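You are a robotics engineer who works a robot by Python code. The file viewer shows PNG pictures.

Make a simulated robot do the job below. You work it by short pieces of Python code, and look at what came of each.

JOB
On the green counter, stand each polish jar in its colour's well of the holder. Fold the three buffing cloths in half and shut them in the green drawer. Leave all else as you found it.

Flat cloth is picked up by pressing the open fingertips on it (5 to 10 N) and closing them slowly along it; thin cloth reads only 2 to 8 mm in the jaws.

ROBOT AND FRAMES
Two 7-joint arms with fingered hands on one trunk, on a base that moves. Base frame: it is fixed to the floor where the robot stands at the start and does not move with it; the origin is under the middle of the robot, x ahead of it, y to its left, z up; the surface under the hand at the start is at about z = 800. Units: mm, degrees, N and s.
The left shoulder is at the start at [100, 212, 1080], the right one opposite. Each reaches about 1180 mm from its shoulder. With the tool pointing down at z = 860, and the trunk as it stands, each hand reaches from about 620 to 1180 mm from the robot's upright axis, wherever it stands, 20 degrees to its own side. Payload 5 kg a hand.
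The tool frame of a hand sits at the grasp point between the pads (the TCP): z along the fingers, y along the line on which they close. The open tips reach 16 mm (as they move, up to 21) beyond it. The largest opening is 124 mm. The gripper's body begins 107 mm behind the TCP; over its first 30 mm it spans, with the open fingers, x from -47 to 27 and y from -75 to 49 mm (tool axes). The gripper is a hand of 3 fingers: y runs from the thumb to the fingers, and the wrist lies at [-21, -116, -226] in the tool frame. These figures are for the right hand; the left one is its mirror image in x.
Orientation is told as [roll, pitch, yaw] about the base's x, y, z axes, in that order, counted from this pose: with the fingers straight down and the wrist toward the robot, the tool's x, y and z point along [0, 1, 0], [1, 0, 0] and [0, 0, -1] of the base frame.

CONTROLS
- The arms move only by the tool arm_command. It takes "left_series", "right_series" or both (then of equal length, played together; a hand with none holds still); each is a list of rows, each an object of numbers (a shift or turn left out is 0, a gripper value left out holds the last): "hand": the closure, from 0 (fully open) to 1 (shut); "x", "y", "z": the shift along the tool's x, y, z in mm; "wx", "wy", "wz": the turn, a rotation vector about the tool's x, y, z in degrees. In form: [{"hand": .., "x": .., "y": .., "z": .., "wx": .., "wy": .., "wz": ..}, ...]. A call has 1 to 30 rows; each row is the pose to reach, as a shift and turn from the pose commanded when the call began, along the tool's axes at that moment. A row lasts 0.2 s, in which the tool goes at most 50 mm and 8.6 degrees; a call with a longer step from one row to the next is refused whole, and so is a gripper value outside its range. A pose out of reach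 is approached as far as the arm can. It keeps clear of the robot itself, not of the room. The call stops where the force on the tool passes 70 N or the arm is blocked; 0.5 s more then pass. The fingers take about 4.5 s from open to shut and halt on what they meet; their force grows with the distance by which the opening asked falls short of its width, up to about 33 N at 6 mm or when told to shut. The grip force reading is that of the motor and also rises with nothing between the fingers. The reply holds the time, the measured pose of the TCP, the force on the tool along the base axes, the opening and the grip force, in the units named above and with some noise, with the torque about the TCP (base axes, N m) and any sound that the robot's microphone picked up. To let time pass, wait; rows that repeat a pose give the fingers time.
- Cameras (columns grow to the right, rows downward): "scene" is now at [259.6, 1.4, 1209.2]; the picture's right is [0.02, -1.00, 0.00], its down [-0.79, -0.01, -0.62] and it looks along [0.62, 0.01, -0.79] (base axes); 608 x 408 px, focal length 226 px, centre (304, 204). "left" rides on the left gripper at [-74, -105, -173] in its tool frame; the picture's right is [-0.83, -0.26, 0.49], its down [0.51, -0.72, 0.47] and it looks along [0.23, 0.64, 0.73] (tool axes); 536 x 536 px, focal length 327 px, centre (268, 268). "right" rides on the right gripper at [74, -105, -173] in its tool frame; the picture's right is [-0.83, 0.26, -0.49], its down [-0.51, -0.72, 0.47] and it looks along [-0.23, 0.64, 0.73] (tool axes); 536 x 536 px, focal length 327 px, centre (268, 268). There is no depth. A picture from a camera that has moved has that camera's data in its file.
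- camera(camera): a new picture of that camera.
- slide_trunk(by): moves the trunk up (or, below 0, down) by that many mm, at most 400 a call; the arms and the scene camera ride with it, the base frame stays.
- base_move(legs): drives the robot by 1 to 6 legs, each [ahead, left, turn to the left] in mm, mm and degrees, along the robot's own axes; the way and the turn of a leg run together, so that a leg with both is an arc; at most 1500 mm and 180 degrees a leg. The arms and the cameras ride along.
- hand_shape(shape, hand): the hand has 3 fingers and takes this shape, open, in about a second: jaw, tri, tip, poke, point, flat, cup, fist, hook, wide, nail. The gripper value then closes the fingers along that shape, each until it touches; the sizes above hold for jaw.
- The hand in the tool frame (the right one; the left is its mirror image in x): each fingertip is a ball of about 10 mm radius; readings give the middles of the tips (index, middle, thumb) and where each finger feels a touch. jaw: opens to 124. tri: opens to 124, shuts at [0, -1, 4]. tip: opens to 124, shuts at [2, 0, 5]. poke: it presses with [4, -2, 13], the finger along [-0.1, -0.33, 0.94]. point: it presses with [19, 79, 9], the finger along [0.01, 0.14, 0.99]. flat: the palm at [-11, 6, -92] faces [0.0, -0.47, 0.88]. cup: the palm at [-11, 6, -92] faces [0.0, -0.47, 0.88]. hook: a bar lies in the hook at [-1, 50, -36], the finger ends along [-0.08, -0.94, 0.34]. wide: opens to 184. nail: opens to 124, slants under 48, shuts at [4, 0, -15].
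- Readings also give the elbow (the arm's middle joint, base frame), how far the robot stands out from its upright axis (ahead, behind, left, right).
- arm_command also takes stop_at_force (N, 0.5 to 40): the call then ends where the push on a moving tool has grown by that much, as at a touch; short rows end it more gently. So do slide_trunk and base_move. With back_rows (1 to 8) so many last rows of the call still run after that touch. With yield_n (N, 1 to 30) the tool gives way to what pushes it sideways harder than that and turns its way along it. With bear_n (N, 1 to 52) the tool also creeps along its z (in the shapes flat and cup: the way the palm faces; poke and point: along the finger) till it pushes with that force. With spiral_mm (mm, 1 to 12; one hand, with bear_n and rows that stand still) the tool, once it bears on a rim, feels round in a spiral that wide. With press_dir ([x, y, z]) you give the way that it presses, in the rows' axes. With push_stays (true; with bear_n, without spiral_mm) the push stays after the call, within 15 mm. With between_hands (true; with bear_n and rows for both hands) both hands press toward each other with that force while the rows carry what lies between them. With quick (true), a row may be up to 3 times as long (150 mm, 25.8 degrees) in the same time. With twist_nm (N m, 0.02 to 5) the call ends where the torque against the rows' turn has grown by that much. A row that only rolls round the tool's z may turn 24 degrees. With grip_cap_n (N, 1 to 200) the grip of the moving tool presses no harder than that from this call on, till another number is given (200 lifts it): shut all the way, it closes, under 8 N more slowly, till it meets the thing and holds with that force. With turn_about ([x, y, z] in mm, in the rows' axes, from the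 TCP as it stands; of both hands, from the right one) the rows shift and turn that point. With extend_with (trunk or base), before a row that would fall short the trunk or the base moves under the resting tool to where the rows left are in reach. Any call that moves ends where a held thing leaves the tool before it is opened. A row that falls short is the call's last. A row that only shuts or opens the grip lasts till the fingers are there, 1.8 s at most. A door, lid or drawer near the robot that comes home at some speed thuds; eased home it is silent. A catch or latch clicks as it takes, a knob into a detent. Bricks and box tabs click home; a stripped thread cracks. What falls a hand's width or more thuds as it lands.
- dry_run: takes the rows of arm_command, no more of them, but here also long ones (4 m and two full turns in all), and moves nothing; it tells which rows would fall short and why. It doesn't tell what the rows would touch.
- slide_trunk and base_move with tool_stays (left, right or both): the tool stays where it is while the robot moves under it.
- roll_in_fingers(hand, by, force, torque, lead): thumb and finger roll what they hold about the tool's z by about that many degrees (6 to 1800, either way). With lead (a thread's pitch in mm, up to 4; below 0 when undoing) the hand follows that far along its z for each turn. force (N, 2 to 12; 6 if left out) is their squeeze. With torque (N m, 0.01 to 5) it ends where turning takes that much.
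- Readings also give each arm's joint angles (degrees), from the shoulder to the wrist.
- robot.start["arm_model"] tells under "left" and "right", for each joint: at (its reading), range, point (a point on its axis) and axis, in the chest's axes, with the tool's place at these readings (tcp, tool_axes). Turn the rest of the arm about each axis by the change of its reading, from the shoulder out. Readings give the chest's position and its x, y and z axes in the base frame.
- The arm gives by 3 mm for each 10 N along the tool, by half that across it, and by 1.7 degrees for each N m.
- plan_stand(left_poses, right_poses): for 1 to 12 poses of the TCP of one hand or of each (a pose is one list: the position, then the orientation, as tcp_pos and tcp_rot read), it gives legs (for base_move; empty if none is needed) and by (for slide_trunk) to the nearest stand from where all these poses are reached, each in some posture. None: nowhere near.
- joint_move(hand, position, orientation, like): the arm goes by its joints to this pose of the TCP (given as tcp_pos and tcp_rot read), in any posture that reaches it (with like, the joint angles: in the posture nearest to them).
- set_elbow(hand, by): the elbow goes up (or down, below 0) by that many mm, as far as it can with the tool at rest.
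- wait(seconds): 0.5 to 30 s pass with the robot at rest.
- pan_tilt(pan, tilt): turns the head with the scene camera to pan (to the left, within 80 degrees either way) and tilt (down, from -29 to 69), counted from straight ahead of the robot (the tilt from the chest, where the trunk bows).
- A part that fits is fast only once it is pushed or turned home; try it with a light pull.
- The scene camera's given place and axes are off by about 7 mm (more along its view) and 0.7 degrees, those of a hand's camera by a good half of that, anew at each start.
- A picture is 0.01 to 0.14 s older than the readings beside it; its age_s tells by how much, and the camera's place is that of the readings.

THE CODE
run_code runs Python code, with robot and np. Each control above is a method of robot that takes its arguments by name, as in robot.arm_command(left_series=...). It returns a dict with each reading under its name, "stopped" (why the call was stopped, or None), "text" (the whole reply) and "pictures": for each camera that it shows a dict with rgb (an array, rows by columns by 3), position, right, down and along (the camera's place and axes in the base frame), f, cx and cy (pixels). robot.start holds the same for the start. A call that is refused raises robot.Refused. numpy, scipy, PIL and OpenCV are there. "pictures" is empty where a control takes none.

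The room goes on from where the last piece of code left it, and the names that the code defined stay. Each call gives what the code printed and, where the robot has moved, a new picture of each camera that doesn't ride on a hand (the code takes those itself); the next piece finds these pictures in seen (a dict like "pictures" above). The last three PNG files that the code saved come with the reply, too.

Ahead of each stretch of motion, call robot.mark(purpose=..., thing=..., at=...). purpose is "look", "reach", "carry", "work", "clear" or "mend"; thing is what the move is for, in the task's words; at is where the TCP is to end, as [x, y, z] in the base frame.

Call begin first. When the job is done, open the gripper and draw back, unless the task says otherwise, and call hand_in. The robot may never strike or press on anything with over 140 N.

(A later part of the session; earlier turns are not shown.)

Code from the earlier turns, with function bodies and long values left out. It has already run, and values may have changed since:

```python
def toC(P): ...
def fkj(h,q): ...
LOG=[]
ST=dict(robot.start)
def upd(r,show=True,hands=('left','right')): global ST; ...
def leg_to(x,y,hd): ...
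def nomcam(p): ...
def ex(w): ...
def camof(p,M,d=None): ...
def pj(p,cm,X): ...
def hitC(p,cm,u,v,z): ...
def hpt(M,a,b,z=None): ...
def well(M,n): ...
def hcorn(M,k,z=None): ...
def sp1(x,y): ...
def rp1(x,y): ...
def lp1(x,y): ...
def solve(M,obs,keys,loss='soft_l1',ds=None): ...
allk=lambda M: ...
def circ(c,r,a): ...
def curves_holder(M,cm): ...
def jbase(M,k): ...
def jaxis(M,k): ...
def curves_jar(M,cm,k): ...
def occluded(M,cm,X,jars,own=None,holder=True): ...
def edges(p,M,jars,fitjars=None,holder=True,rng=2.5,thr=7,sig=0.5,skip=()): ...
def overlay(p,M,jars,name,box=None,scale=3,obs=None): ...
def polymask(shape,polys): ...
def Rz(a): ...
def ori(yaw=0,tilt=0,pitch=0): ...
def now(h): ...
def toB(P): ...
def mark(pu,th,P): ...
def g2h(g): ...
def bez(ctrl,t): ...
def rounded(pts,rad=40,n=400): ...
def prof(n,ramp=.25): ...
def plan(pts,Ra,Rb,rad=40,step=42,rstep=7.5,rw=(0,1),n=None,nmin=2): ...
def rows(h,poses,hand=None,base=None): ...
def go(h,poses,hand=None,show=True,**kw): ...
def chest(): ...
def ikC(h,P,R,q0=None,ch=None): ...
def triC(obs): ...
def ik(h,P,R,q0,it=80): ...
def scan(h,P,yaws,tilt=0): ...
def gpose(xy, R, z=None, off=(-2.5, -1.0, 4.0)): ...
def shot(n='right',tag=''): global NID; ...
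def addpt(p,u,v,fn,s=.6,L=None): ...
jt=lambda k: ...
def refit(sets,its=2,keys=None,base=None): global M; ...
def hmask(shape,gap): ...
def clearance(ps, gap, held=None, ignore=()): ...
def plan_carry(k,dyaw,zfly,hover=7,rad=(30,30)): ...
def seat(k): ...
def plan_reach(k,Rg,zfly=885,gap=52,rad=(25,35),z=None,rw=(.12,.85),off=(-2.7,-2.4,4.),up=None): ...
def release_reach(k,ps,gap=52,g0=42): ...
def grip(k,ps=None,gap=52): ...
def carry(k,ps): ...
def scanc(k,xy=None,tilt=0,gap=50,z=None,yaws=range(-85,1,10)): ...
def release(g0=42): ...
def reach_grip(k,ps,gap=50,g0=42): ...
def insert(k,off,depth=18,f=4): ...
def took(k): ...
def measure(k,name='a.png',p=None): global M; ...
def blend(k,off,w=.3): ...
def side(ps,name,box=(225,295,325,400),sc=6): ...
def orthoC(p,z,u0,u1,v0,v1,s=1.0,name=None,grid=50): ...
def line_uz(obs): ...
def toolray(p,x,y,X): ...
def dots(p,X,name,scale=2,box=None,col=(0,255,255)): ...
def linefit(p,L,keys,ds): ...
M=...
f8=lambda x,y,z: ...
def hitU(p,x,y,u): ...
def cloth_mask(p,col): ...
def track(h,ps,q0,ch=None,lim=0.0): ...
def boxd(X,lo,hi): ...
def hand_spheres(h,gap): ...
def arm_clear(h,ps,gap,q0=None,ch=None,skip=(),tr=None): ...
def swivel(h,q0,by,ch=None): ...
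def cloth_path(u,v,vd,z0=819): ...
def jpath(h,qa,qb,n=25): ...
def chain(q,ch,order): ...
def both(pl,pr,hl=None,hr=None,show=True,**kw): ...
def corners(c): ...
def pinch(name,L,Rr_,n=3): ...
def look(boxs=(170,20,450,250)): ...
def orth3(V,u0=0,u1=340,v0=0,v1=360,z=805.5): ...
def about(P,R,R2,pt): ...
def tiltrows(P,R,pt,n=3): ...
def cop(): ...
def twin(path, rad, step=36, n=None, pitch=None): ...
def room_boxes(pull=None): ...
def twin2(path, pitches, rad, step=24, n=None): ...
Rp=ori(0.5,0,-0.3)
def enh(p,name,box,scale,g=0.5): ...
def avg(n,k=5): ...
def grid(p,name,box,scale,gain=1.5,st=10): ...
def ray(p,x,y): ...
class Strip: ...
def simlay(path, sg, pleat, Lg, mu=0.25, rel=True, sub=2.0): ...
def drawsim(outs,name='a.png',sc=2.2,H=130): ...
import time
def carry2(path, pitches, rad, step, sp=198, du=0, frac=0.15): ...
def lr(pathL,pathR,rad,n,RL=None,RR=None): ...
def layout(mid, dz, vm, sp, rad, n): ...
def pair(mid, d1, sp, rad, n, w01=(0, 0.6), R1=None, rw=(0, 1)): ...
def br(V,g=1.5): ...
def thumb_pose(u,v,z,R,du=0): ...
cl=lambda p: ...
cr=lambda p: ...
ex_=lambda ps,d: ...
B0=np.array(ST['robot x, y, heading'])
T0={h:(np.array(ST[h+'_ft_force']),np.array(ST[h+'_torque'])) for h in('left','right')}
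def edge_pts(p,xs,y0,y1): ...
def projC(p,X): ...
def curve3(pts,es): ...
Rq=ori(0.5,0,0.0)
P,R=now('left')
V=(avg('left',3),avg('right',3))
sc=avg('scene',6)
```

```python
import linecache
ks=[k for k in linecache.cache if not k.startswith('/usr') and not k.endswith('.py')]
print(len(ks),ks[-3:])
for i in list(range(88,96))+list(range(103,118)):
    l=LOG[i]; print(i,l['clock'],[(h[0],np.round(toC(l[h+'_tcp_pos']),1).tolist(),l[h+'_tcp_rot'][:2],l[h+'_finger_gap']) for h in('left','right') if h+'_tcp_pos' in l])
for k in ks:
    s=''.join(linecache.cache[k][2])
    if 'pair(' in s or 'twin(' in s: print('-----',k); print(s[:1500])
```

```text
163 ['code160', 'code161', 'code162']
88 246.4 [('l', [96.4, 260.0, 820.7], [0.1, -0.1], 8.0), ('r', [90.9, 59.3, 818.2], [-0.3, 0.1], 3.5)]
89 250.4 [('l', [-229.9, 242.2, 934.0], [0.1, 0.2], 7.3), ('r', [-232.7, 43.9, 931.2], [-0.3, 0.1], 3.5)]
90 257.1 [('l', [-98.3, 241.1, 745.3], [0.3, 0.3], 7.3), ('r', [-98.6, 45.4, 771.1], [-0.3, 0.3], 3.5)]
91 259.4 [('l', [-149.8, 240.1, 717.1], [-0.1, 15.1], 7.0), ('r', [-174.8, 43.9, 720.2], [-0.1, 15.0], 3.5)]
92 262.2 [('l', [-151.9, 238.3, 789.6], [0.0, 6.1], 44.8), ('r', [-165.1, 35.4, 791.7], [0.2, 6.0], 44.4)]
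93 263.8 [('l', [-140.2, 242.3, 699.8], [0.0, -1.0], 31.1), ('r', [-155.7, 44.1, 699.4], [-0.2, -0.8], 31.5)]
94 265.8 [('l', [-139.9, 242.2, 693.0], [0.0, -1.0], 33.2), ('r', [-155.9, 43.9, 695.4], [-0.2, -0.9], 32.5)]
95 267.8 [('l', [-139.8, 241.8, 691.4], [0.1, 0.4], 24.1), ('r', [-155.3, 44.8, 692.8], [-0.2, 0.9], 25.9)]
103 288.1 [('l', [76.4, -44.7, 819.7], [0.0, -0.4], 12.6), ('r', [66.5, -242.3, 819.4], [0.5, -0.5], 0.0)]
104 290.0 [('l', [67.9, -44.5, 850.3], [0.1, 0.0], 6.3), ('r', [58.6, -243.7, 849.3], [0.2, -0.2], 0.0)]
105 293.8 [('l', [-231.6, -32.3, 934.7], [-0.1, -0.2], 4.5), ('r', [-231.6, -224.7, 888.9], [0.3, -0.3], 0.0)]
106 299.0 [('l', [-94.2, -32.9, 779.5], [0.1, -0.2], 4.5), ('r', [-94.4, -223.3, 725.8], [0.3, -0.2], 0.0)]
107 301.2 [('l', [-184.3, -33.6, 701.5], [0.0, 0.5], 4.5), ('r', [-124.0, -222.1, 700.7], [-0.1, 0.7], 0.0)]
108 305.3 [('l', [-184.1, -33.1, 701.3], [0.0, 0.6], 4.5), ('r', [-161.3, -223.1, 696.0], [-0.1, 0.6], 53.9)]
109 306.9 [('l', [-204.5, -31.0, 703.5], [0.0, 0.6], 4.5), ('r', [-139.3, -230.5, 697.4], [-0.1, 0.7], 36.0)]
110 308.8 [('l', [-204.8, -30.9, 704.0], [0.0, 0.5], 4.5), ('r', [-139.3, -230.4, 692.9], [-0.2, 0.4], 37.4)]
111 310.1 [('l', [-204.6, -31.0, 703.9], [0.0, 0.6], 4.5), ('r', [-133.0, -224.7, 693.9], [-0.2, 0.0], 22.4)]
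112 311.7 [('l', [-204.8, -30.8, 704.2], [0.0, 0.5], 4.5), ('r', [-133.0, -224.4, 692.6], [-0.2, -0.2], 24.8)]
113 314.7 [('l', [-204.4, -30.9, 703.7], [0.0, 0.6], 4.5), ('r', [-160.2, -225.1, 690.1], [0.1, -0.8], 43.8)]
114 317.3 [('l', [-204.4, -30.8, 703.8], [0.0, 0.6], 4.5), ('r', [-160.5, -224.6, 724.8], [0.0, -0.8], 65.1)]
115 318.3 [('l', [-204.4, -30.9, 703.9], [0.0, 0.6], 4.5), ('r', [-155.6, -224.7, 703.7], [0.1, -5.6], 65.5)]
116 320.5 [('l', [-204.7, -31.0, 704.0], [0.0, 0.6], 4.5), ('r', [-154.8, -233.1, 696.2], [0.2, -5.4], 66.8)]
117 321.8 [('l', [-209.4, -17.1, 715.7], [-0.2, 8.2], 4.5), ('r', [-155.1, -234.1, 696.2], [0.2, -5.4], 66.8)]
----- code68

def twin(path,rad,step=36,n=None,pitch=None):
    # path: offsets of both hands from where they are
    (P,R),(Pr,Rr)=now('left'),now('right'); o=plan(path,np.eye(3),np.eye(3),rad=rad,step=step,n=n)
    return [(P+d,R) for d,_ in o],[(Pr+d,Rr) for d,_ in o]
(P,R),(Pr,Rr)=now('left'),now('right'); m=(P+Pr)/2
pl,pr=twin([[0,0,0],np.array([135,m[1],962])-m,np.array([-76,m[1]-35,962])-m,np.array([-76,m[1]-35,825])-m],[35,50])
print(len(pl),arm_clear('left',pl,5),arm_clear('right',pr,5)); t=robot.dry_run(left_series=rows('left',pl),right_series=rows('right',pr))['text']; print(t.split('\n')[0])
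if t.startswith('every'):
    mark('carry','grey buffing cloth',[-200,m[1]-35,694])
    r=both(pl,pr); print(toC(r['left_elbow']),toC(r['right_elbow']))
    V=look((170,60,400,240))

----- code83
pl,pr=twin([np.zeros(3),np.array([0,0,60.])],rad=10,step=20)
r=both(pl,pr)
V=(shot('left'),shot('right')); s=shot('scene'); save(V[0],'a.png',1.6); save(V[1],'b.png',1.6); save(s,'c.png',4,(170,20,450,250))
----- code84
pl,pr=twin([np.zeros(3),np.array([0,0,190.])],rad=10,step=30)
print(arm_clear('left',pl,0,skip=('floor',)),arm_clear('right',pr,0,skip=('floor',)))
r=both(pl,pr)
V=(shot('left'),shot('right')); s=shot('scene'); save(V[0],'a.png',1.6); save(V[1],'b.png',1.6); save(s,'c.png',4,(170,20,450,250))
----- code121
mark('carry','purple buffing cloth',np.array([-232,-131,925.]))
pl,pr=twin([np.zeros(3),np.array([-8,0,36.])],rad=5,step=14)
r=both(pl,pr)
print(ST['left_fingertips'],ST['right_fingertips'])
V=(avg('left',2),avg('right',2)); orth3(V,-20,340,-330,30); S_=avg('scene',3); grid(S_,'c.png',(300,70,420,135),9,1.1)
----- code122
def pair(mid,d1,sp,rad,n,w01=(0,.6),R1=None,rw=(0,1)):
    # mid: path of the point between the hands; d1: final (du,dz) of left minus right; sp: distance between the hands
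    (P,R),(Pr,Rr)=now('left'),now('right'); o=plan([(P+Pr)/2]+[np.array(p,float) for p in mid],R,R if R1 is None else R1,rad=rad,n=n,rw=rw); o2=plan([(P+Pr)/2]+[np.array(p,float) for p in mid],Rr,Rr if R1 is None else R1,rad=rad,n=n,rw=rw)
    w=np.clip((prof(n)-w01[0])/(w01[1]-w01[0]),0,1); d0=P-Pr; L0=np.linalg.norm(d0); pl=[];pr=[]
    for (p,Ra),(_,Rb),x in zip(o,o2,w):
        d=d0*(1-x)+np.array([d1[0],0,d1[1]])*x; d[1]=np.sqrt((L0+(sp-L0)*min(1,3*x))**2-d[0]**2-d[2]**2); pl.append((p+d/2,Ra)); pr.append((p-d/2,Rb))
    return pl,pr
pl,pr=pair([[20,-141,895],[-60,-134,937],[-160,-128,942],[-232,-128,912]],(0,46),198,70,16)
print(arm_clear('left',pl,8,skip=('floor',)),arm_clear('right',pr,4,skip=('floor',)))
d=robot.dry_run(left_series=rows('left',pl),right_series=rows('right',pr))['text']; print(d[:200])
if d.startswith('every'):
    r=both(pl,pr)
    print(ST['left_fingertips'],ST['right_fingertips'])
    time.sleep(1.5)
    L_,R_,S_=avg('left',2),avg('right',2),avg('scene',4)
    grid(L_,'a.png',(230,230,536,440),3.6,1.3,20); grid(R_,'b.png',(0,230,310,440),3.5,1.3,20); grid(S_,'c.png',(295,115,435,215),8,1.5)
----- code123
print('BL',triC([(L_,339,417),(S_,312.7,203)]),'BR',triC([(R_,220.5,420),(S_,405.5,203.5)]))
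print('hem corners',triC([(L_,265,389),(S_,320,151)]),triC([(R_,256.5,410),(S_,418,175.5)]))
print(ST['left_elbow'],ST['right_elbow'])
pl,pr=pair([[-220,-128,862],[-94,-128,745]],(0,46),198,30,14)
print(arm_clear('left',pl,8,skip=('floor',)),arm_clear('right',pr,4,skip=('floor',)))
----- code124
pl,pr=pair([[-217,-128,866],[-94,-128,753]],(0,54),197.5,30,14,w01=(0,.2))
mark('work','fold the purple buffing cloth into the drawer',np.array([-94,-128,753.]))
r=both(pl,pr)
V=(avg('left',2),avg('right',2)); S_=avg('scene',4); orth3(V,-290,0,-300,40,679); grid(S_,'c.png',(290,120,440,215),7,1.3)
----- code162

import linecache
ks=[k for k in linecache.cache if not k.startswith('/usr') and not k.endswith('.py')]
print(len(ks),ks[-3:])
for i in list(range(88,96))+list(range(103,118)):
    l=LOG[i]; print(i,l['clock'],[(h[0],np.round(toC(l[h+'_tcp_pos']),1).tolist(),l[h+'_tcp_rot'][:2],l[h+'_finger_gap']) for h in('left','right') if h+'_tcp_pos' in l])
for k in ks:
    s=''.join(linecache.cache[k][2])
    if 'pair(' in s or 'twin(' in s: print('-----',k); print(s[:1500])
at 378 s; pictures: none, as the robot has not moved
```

```python
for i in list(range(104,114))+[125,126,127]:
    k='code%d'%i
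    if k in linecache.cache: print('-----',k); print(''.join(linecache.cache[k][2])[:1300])
for i in list(range(64,75)):
    l=LOG[i]; print(i,l['clock'],[(h[0],np.round(toC(l[h+'_tcp_pos']),1).tolist(),l[h+'_tcp_rot'][:2],l[h+'_finger_gap']) for h in('left','right') if h+'_tcp_pos' in l])
print(B0,leg_to(*B0))
```

```text
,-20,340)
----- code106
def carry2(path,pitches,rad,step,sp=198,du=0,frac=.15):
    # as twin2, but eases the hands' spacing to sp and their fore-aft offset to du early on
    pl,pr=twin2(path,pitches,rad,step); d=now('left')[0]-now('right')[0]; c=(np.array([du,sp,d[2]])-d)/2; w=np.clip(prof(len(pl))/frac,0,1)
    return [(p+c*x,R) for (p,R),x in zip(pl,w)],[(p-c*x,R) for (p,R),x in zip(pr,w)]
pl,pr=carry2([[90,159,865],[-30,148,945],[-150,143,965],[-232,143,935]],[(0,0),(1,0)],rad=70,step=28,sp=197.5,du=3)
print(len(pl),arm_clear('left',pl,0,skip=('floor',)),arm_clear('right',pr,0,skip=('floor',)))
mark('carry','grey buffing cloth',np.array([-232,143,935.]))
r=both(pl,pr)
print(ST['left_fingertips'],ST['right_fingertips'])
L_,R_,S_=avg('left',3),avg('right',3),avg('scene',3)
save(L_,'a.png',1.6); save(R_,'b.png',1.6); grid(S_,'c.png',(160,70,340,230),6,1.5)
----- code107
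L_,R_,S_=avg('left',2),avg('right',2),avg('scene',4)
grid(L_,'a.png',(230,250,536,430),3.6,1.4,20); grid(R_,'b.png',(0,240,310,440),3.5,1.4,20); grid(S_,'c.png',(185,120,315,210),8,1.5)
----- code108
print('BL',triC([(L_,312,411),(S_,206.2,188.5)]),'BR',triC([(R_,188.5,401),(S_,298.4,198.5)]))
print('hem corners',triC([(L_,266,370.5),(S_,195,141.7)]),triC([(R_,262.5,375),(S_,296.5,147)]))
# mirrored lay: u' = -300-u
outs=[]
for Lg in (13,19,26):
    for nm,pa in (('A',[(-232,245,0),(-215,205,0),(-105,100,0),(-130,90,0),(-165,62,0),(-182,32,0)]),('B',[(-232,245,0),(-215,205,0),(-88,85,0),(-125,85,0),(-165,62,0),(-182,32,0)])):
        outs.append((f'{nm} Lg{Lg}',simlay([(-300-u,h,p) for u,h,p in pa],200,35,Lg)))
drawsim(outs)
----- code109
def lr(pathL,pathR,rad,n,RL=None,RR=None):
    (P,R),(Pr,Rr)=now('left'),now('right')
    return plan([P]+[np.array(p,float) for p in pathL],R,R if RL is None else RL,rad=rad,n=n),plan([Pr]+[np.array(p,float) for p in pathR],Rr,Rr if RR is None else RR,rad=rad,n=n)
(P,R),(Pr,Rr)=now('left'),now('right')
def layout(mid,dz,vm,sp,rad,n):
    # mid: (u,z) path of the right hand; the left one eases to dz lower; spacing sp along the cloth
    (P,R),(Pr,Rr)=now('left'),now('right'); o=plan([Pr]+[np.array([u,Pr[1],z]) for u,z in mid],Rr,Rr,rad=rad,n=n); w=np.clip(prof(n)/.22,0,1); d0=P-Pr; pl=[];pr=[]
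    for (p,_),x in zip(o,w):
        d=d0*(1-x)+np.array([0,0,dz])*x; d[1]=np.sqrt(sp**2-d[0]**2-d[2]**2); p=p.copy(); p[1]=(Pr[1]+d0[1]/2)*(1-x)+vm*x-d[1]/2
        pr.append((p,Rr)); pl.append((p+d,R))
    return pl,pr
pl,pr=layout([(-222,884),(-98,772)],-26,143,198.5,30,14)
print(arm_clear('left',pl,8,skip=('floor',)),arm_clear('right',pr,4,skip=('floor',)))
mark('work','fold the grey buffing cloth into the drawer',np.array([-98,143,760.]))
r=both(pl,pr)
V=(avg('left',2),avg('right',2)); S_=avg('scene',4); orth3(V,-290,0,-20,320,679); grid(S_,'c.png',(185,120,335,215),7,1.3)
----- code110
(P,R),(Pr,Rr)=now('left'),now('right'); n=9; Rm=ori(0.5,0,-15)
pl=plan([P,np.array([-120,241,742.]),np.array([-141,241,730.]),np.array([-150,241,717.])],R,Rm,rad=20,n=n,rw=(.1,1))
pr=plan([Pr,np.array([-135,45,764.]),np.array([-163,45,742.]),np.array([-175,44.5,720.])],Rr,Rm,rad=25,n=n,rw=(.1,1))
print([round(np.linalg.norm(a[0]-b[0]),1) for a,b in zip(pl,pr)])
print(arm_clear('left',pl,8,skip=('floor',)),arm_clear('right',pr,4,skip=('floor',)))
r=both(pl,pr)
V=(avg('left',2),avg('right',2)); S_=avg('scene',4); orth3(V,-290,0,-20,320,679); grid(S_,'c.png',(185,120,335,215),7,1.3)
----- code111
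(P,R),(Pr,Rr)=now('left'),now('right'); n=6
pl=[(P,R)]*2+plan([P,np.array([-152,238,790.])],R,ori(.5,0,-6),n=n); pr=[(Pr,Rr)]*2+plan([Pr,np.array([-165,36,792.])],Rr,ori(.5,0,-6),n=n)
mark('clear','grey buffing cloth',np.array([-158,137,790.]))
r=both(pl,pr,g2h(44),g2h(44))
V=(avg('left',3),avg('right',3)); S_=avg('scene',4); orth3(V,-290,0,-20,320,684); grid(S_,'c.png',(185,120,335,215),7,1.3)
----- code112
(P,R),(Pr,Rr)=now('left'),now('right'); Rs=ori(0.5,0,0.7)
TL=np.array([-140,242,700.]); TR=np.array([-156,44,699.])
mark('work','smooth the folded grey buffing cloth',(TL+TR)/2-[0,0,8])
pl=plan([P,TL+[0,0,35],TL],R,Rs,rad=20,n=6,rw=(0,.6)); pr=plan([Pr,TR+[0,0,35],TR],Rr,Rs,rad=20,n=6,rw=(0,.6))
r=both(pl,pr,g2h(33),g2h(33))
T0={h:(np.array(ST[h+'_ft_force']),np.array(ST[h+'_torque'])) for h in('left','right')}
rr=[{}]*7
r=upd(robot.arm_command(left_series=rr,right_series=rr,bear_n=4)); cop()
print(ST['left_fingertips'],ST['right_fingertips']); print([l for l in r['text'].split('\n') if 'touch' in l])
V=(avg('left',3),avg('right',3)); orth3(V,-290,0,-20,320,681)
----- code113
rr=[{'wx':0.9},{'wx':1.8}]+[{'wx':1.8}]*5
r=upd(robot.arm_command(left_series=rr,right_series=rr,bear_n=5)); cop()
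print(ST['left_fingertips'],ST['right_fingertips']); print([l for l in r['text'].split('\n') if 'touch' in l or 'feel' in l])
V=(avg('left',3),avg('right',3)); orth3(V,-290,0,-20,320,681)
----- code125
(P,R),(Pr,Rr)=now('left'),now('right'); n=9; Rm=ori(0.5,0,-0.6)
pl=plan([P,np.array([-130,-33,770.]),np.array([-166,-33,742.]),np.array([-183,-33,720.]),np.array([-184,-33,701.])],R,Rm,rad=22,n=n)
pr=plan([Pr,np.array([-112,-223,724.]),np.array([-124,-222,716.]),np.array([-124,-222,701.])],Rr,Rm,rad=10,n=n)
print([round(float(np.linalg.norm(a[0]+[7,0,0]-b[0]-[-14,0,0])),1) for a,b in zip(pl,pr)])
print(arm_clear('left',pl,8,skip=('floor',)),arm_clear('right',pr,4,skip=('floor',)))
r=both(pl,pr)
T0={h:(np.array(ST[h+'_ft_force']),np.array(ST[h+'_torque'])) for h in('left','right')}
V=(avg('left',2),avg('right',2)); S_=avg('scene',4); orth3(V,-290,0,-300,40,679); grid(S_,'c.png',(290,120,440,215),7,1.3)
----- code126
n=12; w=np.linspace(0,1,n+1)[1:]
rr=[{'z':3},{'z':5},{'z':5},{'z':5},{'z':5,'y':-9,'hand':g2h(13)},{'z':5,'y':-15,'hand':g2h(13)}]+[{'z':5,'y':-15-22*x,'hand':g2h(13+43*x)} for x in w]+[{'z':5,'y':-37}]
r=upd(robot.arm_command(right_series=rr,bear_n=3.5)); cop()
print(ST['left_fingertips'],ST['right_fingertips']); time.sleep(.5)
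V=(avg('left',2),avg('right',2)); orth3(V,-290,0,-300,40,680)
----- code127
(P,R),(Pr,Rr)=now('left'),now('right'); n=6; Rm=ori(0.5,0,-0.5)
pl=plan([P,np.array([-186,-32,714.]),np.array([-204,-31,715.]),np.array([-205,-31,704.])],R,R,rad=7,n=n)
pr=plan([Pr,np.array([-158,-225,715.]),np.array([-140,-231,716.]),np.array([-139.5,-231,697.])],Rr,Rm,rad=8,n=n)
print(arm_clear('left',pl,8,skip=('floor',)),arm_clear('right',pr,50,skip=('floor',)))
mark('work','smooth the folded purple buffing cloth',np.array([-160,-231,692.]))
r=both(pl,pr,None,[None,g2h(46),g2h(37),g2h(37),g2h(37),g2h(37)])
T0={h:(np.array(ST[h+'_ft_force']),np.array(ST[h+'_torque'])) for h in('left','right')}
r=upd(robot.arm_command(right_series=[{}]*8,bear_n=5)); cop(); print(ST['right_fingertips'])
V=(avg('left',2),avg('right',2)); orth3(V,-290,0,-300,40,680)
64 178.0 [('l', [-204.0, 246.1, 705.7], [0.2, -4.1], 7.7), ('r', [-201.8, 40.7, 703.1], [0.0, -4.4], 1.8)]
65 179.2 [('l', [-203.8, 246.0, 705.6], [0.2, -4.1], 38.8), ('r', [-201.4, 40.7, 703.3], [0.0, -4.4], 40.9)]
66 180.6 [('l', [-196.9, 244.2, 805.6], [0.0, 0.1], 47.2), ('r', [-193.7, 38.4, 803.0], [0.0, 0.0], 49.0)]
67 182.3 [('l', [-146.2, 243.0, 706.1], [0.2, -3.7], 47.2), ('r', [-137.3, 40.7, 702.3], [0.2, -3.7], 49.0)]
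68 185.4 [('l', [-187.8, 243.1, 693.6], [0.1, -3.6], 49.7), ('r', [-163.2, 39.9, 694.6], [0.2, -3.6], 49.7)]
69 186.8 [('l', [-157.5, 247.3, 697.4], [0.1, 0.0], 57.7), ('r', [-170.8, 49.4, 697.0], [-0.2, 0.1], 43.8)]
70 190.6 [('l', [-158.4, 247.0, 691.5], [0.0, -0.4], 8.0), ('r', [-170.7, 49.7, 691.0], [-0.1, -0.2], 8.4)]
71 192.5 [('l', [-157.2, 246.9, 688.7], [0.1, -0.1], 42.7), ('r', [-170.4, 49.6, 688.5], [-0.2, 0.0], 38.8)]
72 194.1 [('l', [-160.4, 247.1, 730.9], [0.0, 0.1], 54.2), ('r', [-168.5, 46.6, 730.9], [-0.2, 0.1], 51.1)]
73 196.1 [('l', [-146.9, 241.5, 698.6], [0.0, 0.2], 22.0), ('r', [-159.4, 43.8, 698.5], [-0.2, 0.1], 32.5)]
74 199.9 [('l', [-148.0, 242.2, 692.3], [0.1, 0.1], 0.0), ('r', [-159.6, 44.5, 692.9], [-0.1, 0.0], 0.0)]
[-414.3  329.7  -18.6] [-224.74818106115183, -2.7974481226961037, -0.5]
at 378 s; pictures: none, as the robot has not moved
```

```python
mark('carry','pink buffing cloth',np.array([-232,242,935.]))
r=upd(robot.base_move(legs=[leg_to(*B0)]))
print(ST['robot x, y, heading'],ST['left_fingertips'],ST['right_fingertips'])
V=(avg('left',2),avg('right',2))
orth3(br(V,1.2),30,370,20,360)
```

```text
t 380.2 stopped: None
  left C [121.5 275.8 846.6] rot [0.0, 0.5, -18.5] F [-0.4, -0.2, -0.4] gap 0.0 gf 33.5 q [114.6, 34.3, -68.7, 63.0, 58.3, -65.7, 28.1]
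  right C [121.2  77.8 845.1] rot [0.0, 0.2, -18.7] F [0.6, 0.0, -0.3] gap 11.2 gf 33.2 q [126.3, 7.2, -92.9, 52.6, -116.8, 63.3, -126.8]
[-413.9, 327.7, -18.3] [[-9.6, 15.6, 4.3], [17.3, 3.5, 3.9], [-3.3, -4.3, 3.4]] [[9.6, 23.2, 3.2], [-16.0, 18.0, 3.2], [1.2, 7.1, -1.0]]
at 380 s; pictures: scene, b.png, a.png
```

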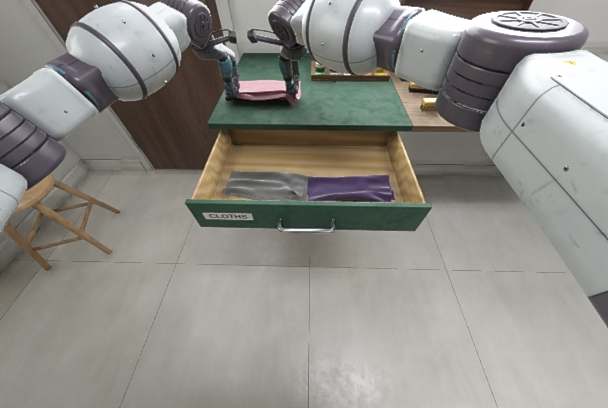

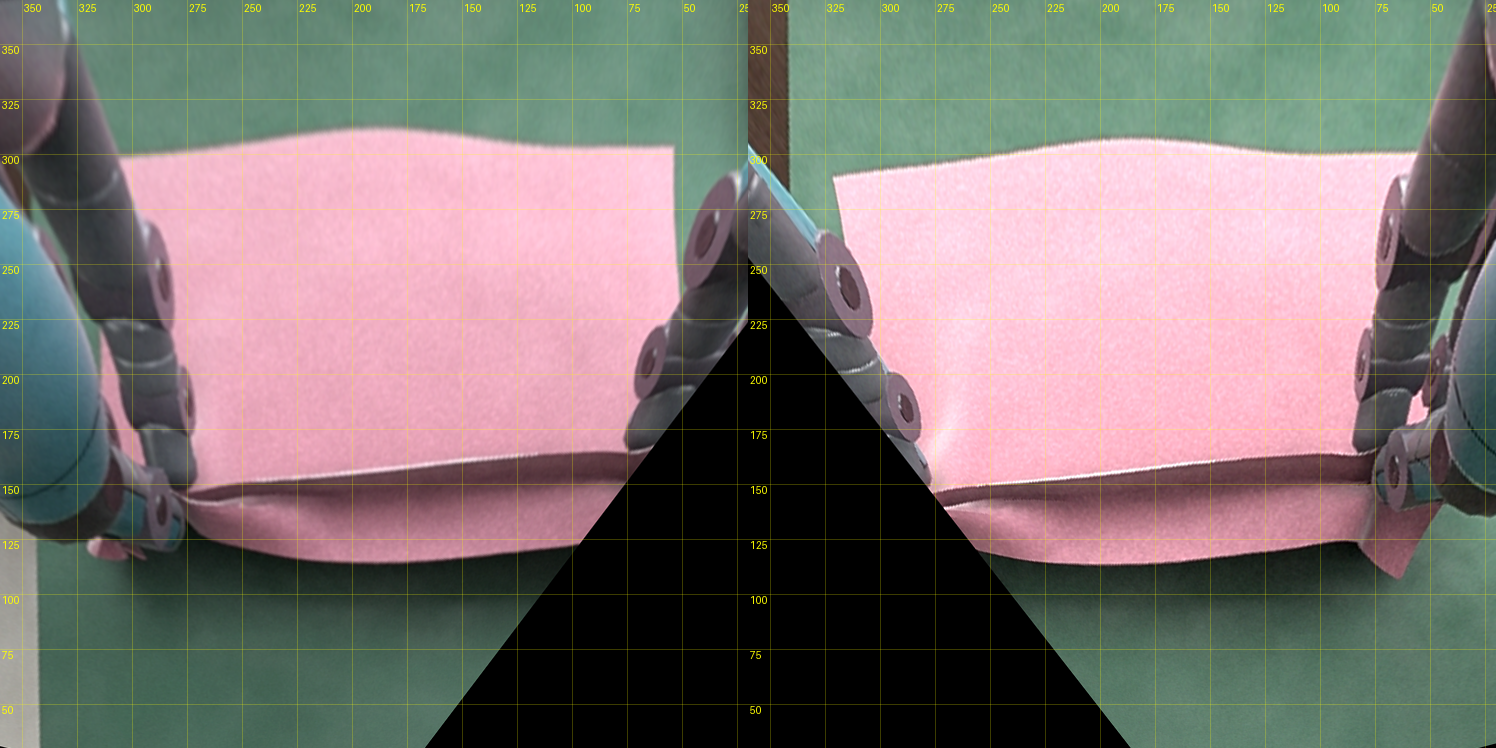

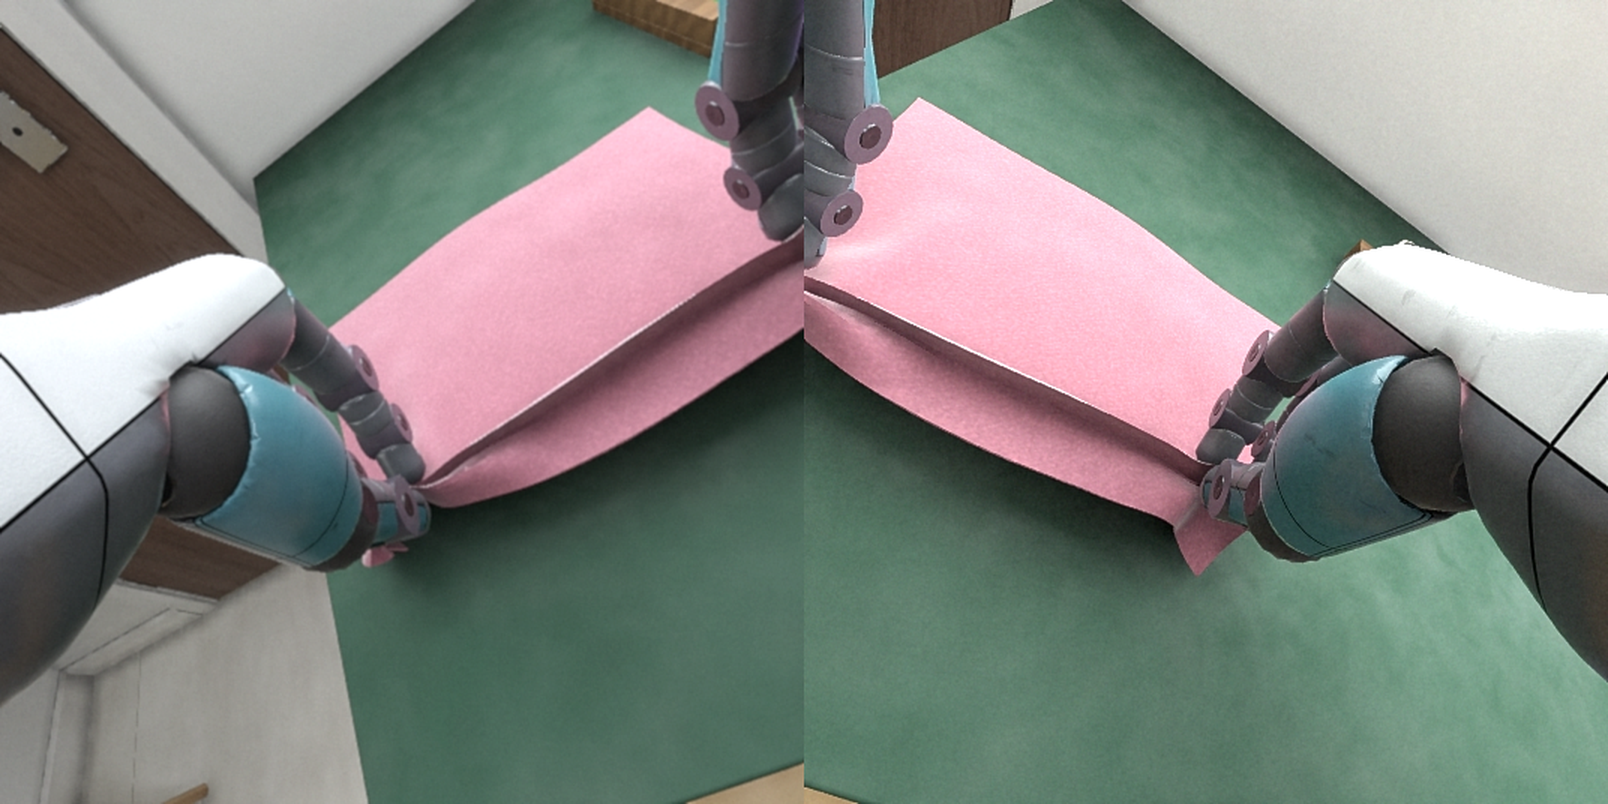

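```python
pl,pr=pair([[85,165,872],[-30,147,948],[-150,141,962],[-232,141,925]],(0,-3),198,70,17,R1=Rp)
print(max(np.linalg.norm(a[0]-b[0]) for a,b in zip(pl[1:],pl)))
print(arm_clear('left',pl,8,skip=('floor',)),arm_clear('right',pr,8,skip=('floor',)))
d=robot.dry_run(left_series=rows('left',pl),right_series=rows('right',pr))['text']; print(d[:200])
if d.startswith('every'):
    r=both(pl,pr)
    print(ST['left_fingertips'],ST['right_fingertips'])
    time.sleep(1.0)
    L_,R_,S_=avg('left',2),avg('right',2),avg('scene',4)
    grid(L_,'a.png',(230,230,536,440),3.6,1.2,20); grid(R_,'b.png',(0,230,310,440),3.5,1.2,20); grid(S_,'c.png',(185,120,315,210),8,1.3)
```

```text
29.147195968995405
{'hand': (np.float64(31.0), 'hand0-slab row0'), 'arm': (np.float64(197.0), 'arm2-panel row0'), 'margin': 16, 'err': 0, 'el': array([-576.,  625., 1043.]), 'q': array([112.,  64., -65., 128.,  61., -86.,  60.])} {'hand': (np.float64(29.7), 'hand0-slab row0'), 'arm': (np.float64(215.1), 'arm5-slab row0'), 'margin': 24, 'err': 0, 'el': array([-379., -422., 1157.]), 'q': array([ 136.,   30.,  -92.,  120., -118.,   89.,  -89.])}
every row is in reach
left fingertips at the last pose, as now bent (base frame): [[312.0, 329.0, 920.0], [309.0, 357.0, 920.0], [295.0, 341.0, 921.0]]
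right fingertips at the last pose, as now bent (
t 384.1 stopped: None
  left C [-232.2  240.   923.7] rot [0.1, 0.5, -18.4] F [-0.6, 0.0, -0.3] gap 0.0 gf 32.9 q [111.9, 63.5, -64.6, 127.7, 60.6, -86.1, 60.1]
  right C [-232.8   41.7  926.7] rot [-0.1, 0.3, -18.2] F [0.8, 0.1, -0.1] gap 11.2 gf 32.6 q [135.9, 30.3, -91.9, 120.4, -117.8, 88.7, -89.3]
  extra {"left joints allow a turn about the tool's z of": [230.0, -110.0], "right joints allow a turn about the tool's z of": [290.0, -60.0]}
[[-9.7, 15.7, 3.9], [17.3, 3.5, 3.9], [-3.3, -4.3, 3.4]] [[9.7, 23.4, 4.4], [-16.0, 18.0, 3.2], [1.2, 7.1, -1.0]]
at 386 s; pictures: scene, a.png, b.png, c.png
```

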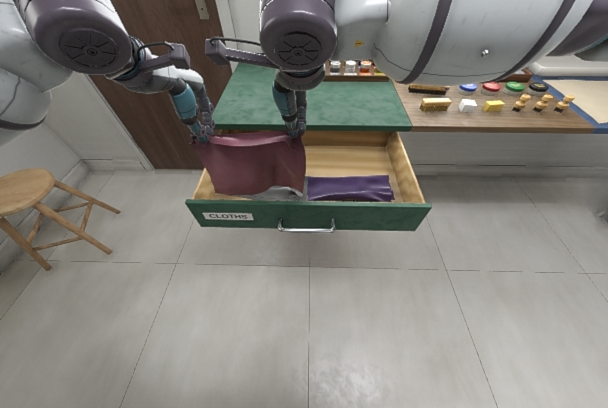

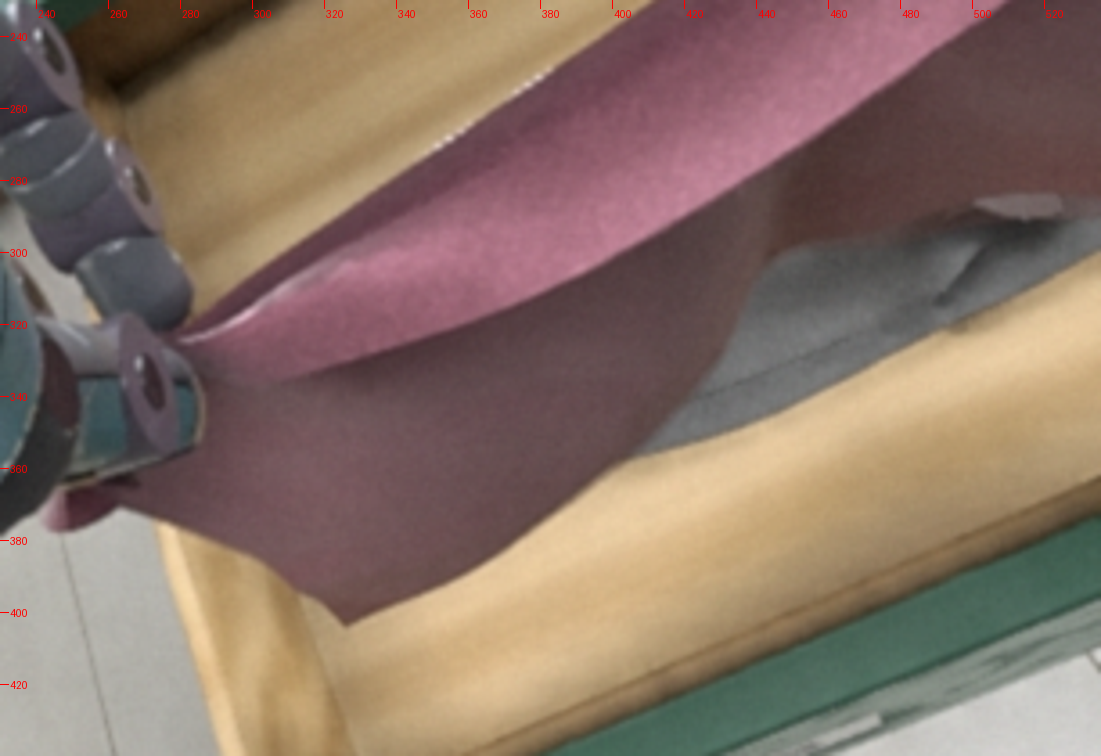

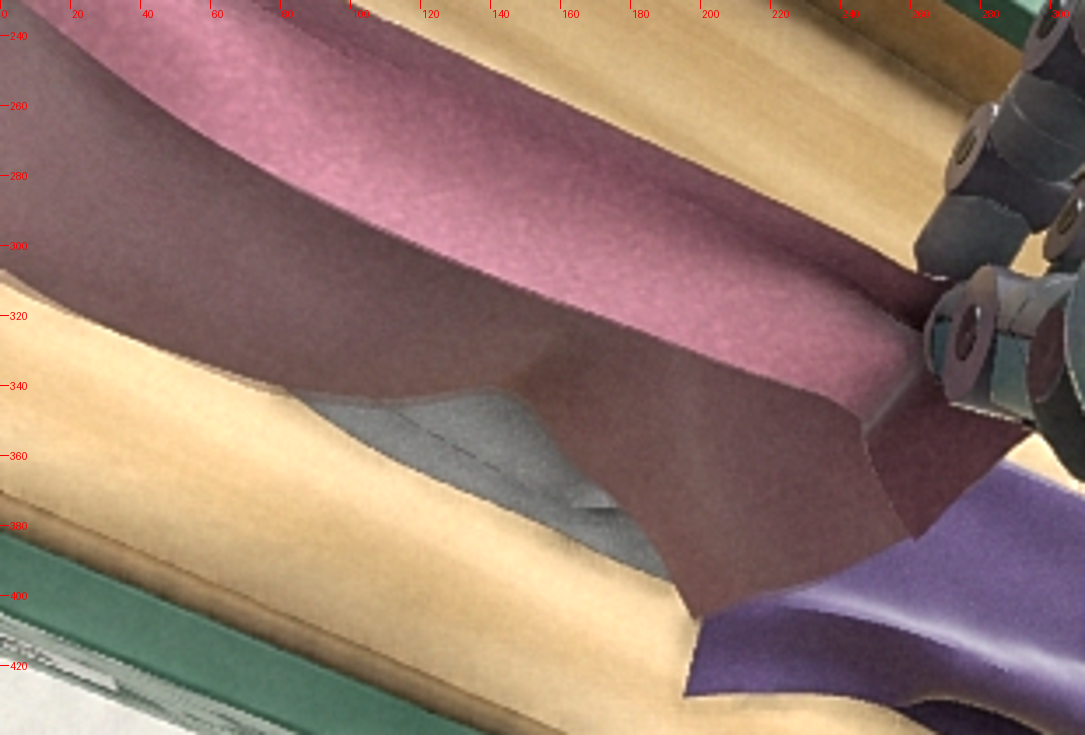

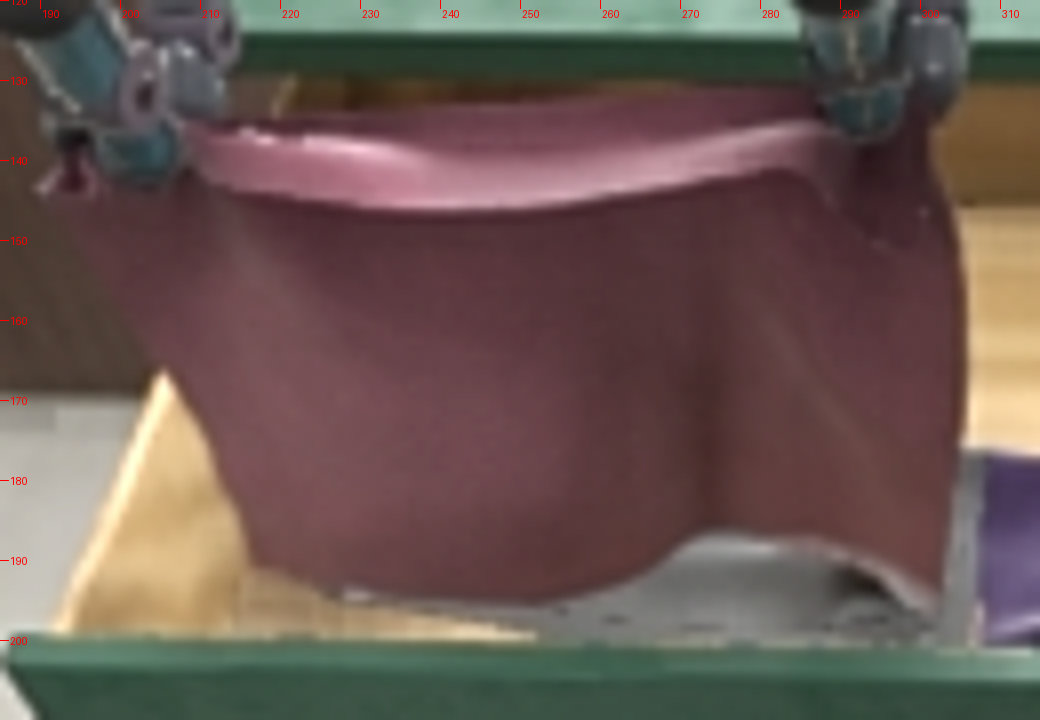

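```python
L_,R_,S_=avg('left',2),avg('right',2),avg('scene',4)
print('BL',triC([(L_,326.5,404),(S_,216.5,190.7)]),'BR',triC([(R_,199,407),(S_,302,197)]))
print('hem corners',triC([(L_,244,375),(S_,189.5,144)]),triC([(R_,261.5,384),(S_,297,151.5)]))
def curveX(p,pts,es,zr=(680,940)):
    es=np.array(es,float); cm=camof(p,M)
    for x,y in pts:
        best=None
        for z in np.arange(zr[0],zr[1],.5):
            X=hitC(p,cm,x,y,z); a,b=projC(S_,X)
            if not es[0,0]<=a<=es[-1,0]: continue
            e=abs(b-np.interp(a,es[:,0],es[:,1]))
            if best is None or e<best[0]: best=(round(e,2),np.round(X,1),round(a,1))
        print(x,y,best)
bot=[(216,190.7),(226,194),(240,195),(252,195.5),(262,193.5),(270,188),(276,186.5),(286,187),(295,190),(302,197)]
curveX(L_,[(360,389),(400,361),(430,330),(445,302),(480,293)],bot,(690,790))
curveX(R_,[(20,319),(80,342),(120,344),(145,342),(170,370)],bot,(690,790))
hem=[(208,141),(215,144),(230,146),(245,146),(260,144.5),(275,142),(283,141),(288,144)]
curveX(L_,[(305,336),(360,318),(420,290),(480,252)],hem,(860,930))
curveX(R_,[(40,256),(120,303),(200,332),(235,343)],hem,(860,930))
grid(L_,'a.png',(230,230,536,440),3.6,1.2,20); grid(S_,'c.png',(185,120,315,210),8,1.3)
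```

```text
BL (array([-239.93,  265.61,  746.35]), array([3.4, 3.4])) BR (array([-237.3 ,   24.1 ,  727.14]), array([1., 1.]))
hem corners (array([-247.16,  268.57,  909.16]), array([0.5, 0.5])) (array([-252.66,   33.16,  899.26]), array([0.3, 0.3]))
360 389 (np.float64(0.03), array([-237.2,  232.5,  730.5]), np.float64(228.8))
400 361 (np.float64(0.03), array([-222.4,  182.3,  710. ]), np.float64(248.8))
430 330 (np.float64(0.05), array([-205.9,  137.3,  709.5]), np.float64(264.8))
445 302 (np.float64(0.02), array([-185.5,  107.1,  710.5]), np.float64(275.7))
480 293 (np.float64(0.03), array([-199. ,   76. ,  724.5]), np.float64(285.2))
20 319 (np.float64(0.02), array([-235.2,  220.7,  727. ]), np.float64(233.4))
80 342 (np.float64(0.02), array([-227.5,  164.8,  717.5]), np.float64(253.9))
120 344 (np.float64(0.04), array([-213.1,  129.8,  723. ]), np.float64(266.4))
145 342 (np.float64(0.02), array([-199.3,  108.3,  724. ]), np.float64(274.2))
170 370 (np.float64(0.01), array([-223.1,   72.7,  751. ]), np.float64(285.0))
305 336 (np.float64(0.0), array([-242.6,  218.1,  909. ]), np.float64(213.2))
360 318 (np.float64(0.02), array([-248.1,  181.6,  907. ]), np.float64(229.3))
420 290 (np.float64(0.04), array([-251.5,  143.7,  910.5]), np.float64(245.9))
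480 252 (np.float64(0.07), array([-250. ,  107.6,  915. ]), np.float64(262.3))
40 256 (np.float64(0.04), array([-250.7,  184. ,  909.5]), np.float64(227.6))
120 303 (np.float64(0.05), array([-255. ,  135.1,  914. ]), np.float64(249.2))
200 332 (np.float64(0.0), array([-250. ,   88.3,  919. ]), np.float64(271.0))
235 343 (np.float64(0.02), array([-246.2,   66.3,  920.5]), np.float64(281.4))
at 387 s; pictures: a.png, c.png
```

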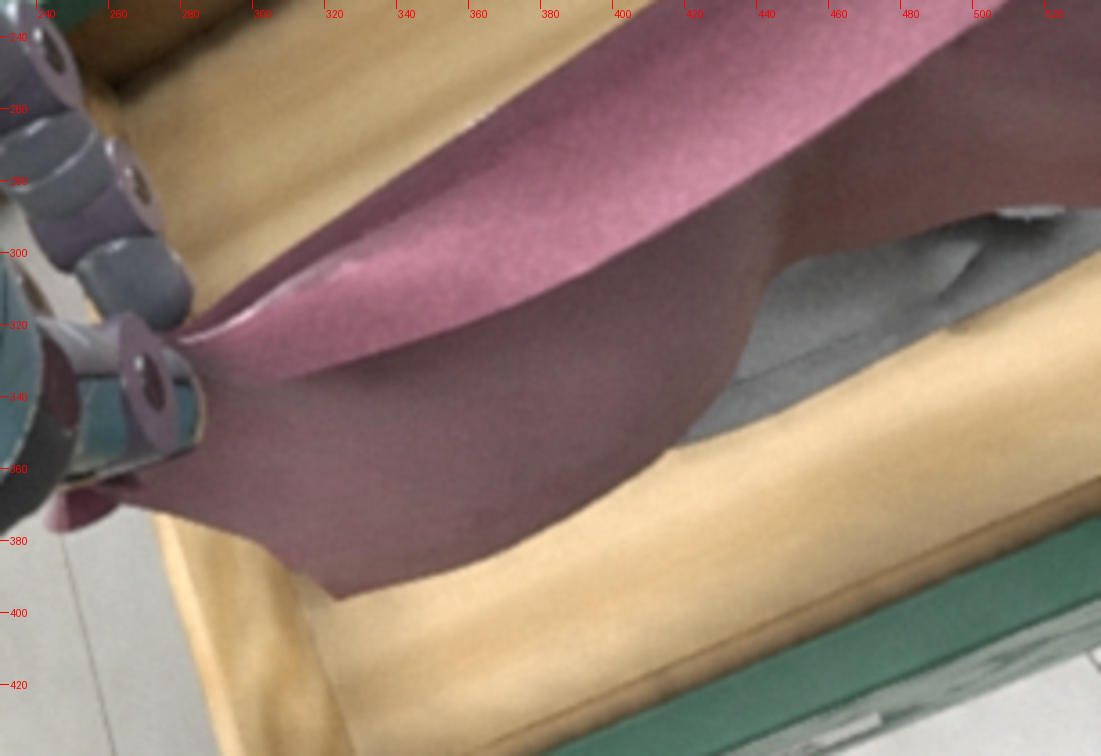

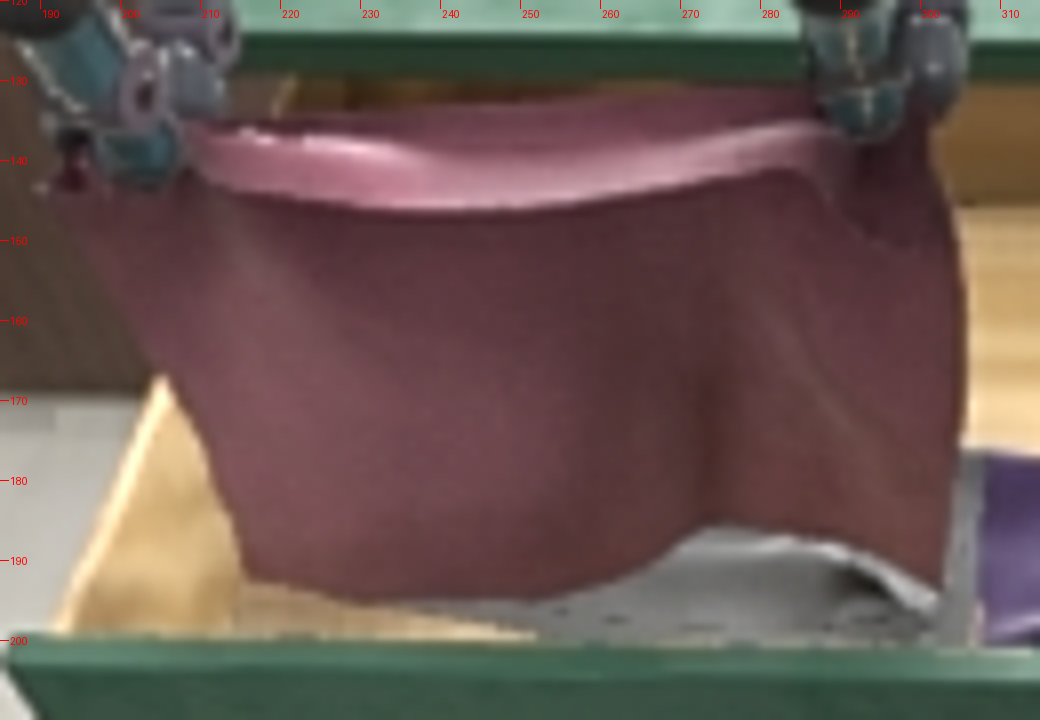

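```python
print('BL',triC([(L_,323.5,396.5),(S_,215.5,192.5)]))
pl,pr=pair([[-226,141,875],[-97,141,765]],(0,-5),198.5,30,14,w01=(0,.2))
print(arm_clear('left',pl,8,skip=('floor',)),arm_clear('right',pr,8,skip=('floor',)))
mark('work','fold the pink buffing cloth into the drawer',np.array([-97,240,763.]))
r=both(pl,pr)
V=(avg('left',2),avg('right',2)); S_=avg('scene',4); orth3(V,-290,0,-20,320,681); grid(S_,'c.png',(185,120,335,215),7,1.3)
```

```text
BL (array([-226.02,  275.92,  723.29]), array([0., 0.]))
{'hand': (np.float64(28.6), 'hand4-sideL row13'), 'arm': (np.float64(133.3), 'arm5-panel row13'), 'margin': 16, 'err': 0, 'el': array([-522.,  575.,  974.]), 'q': array([103.,  54., -72., 106.,  48., -70.,  55.])} {'hand': (np.float64(32.5), 'hand6-slab row13'), 'arm': (np.float64(163.6), 'arm5-panel row13'), 'margin': 24, 'err': 0, 'el': array([-360., -391., 1071.]), 'q': array([ 125.,   26., -100.,  100., -130.,   73.,  -97.])}
t 390.1 stopped: None
  left C [-96.7 240.3 763.3] rot [-0.1, 0.2, -18.5] F [-0.7, -0.2, -0.4] gap 0.0 gf 32.7 q [102.5, 53.7, -71.3, 106.5, 47.4, -70.0, 54.5]
  right C [-97.   41.9 768.2] rot [-0.1, 0.4, -18.2] F [0.4, 0.2, 0.0] gap 11.2 gf 33.0 q [124.2, 26.1, -98.8, 99.9, -130.2, 73.2, -97.5]
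  extra {"left joints allow a turn about the tool's z of": [210.0, -120.0], "right joints allow a turn about the tool's z of": [300.0, -50.0]}
at 390 s; pictures: scene, b.png, a.png, c.png
```

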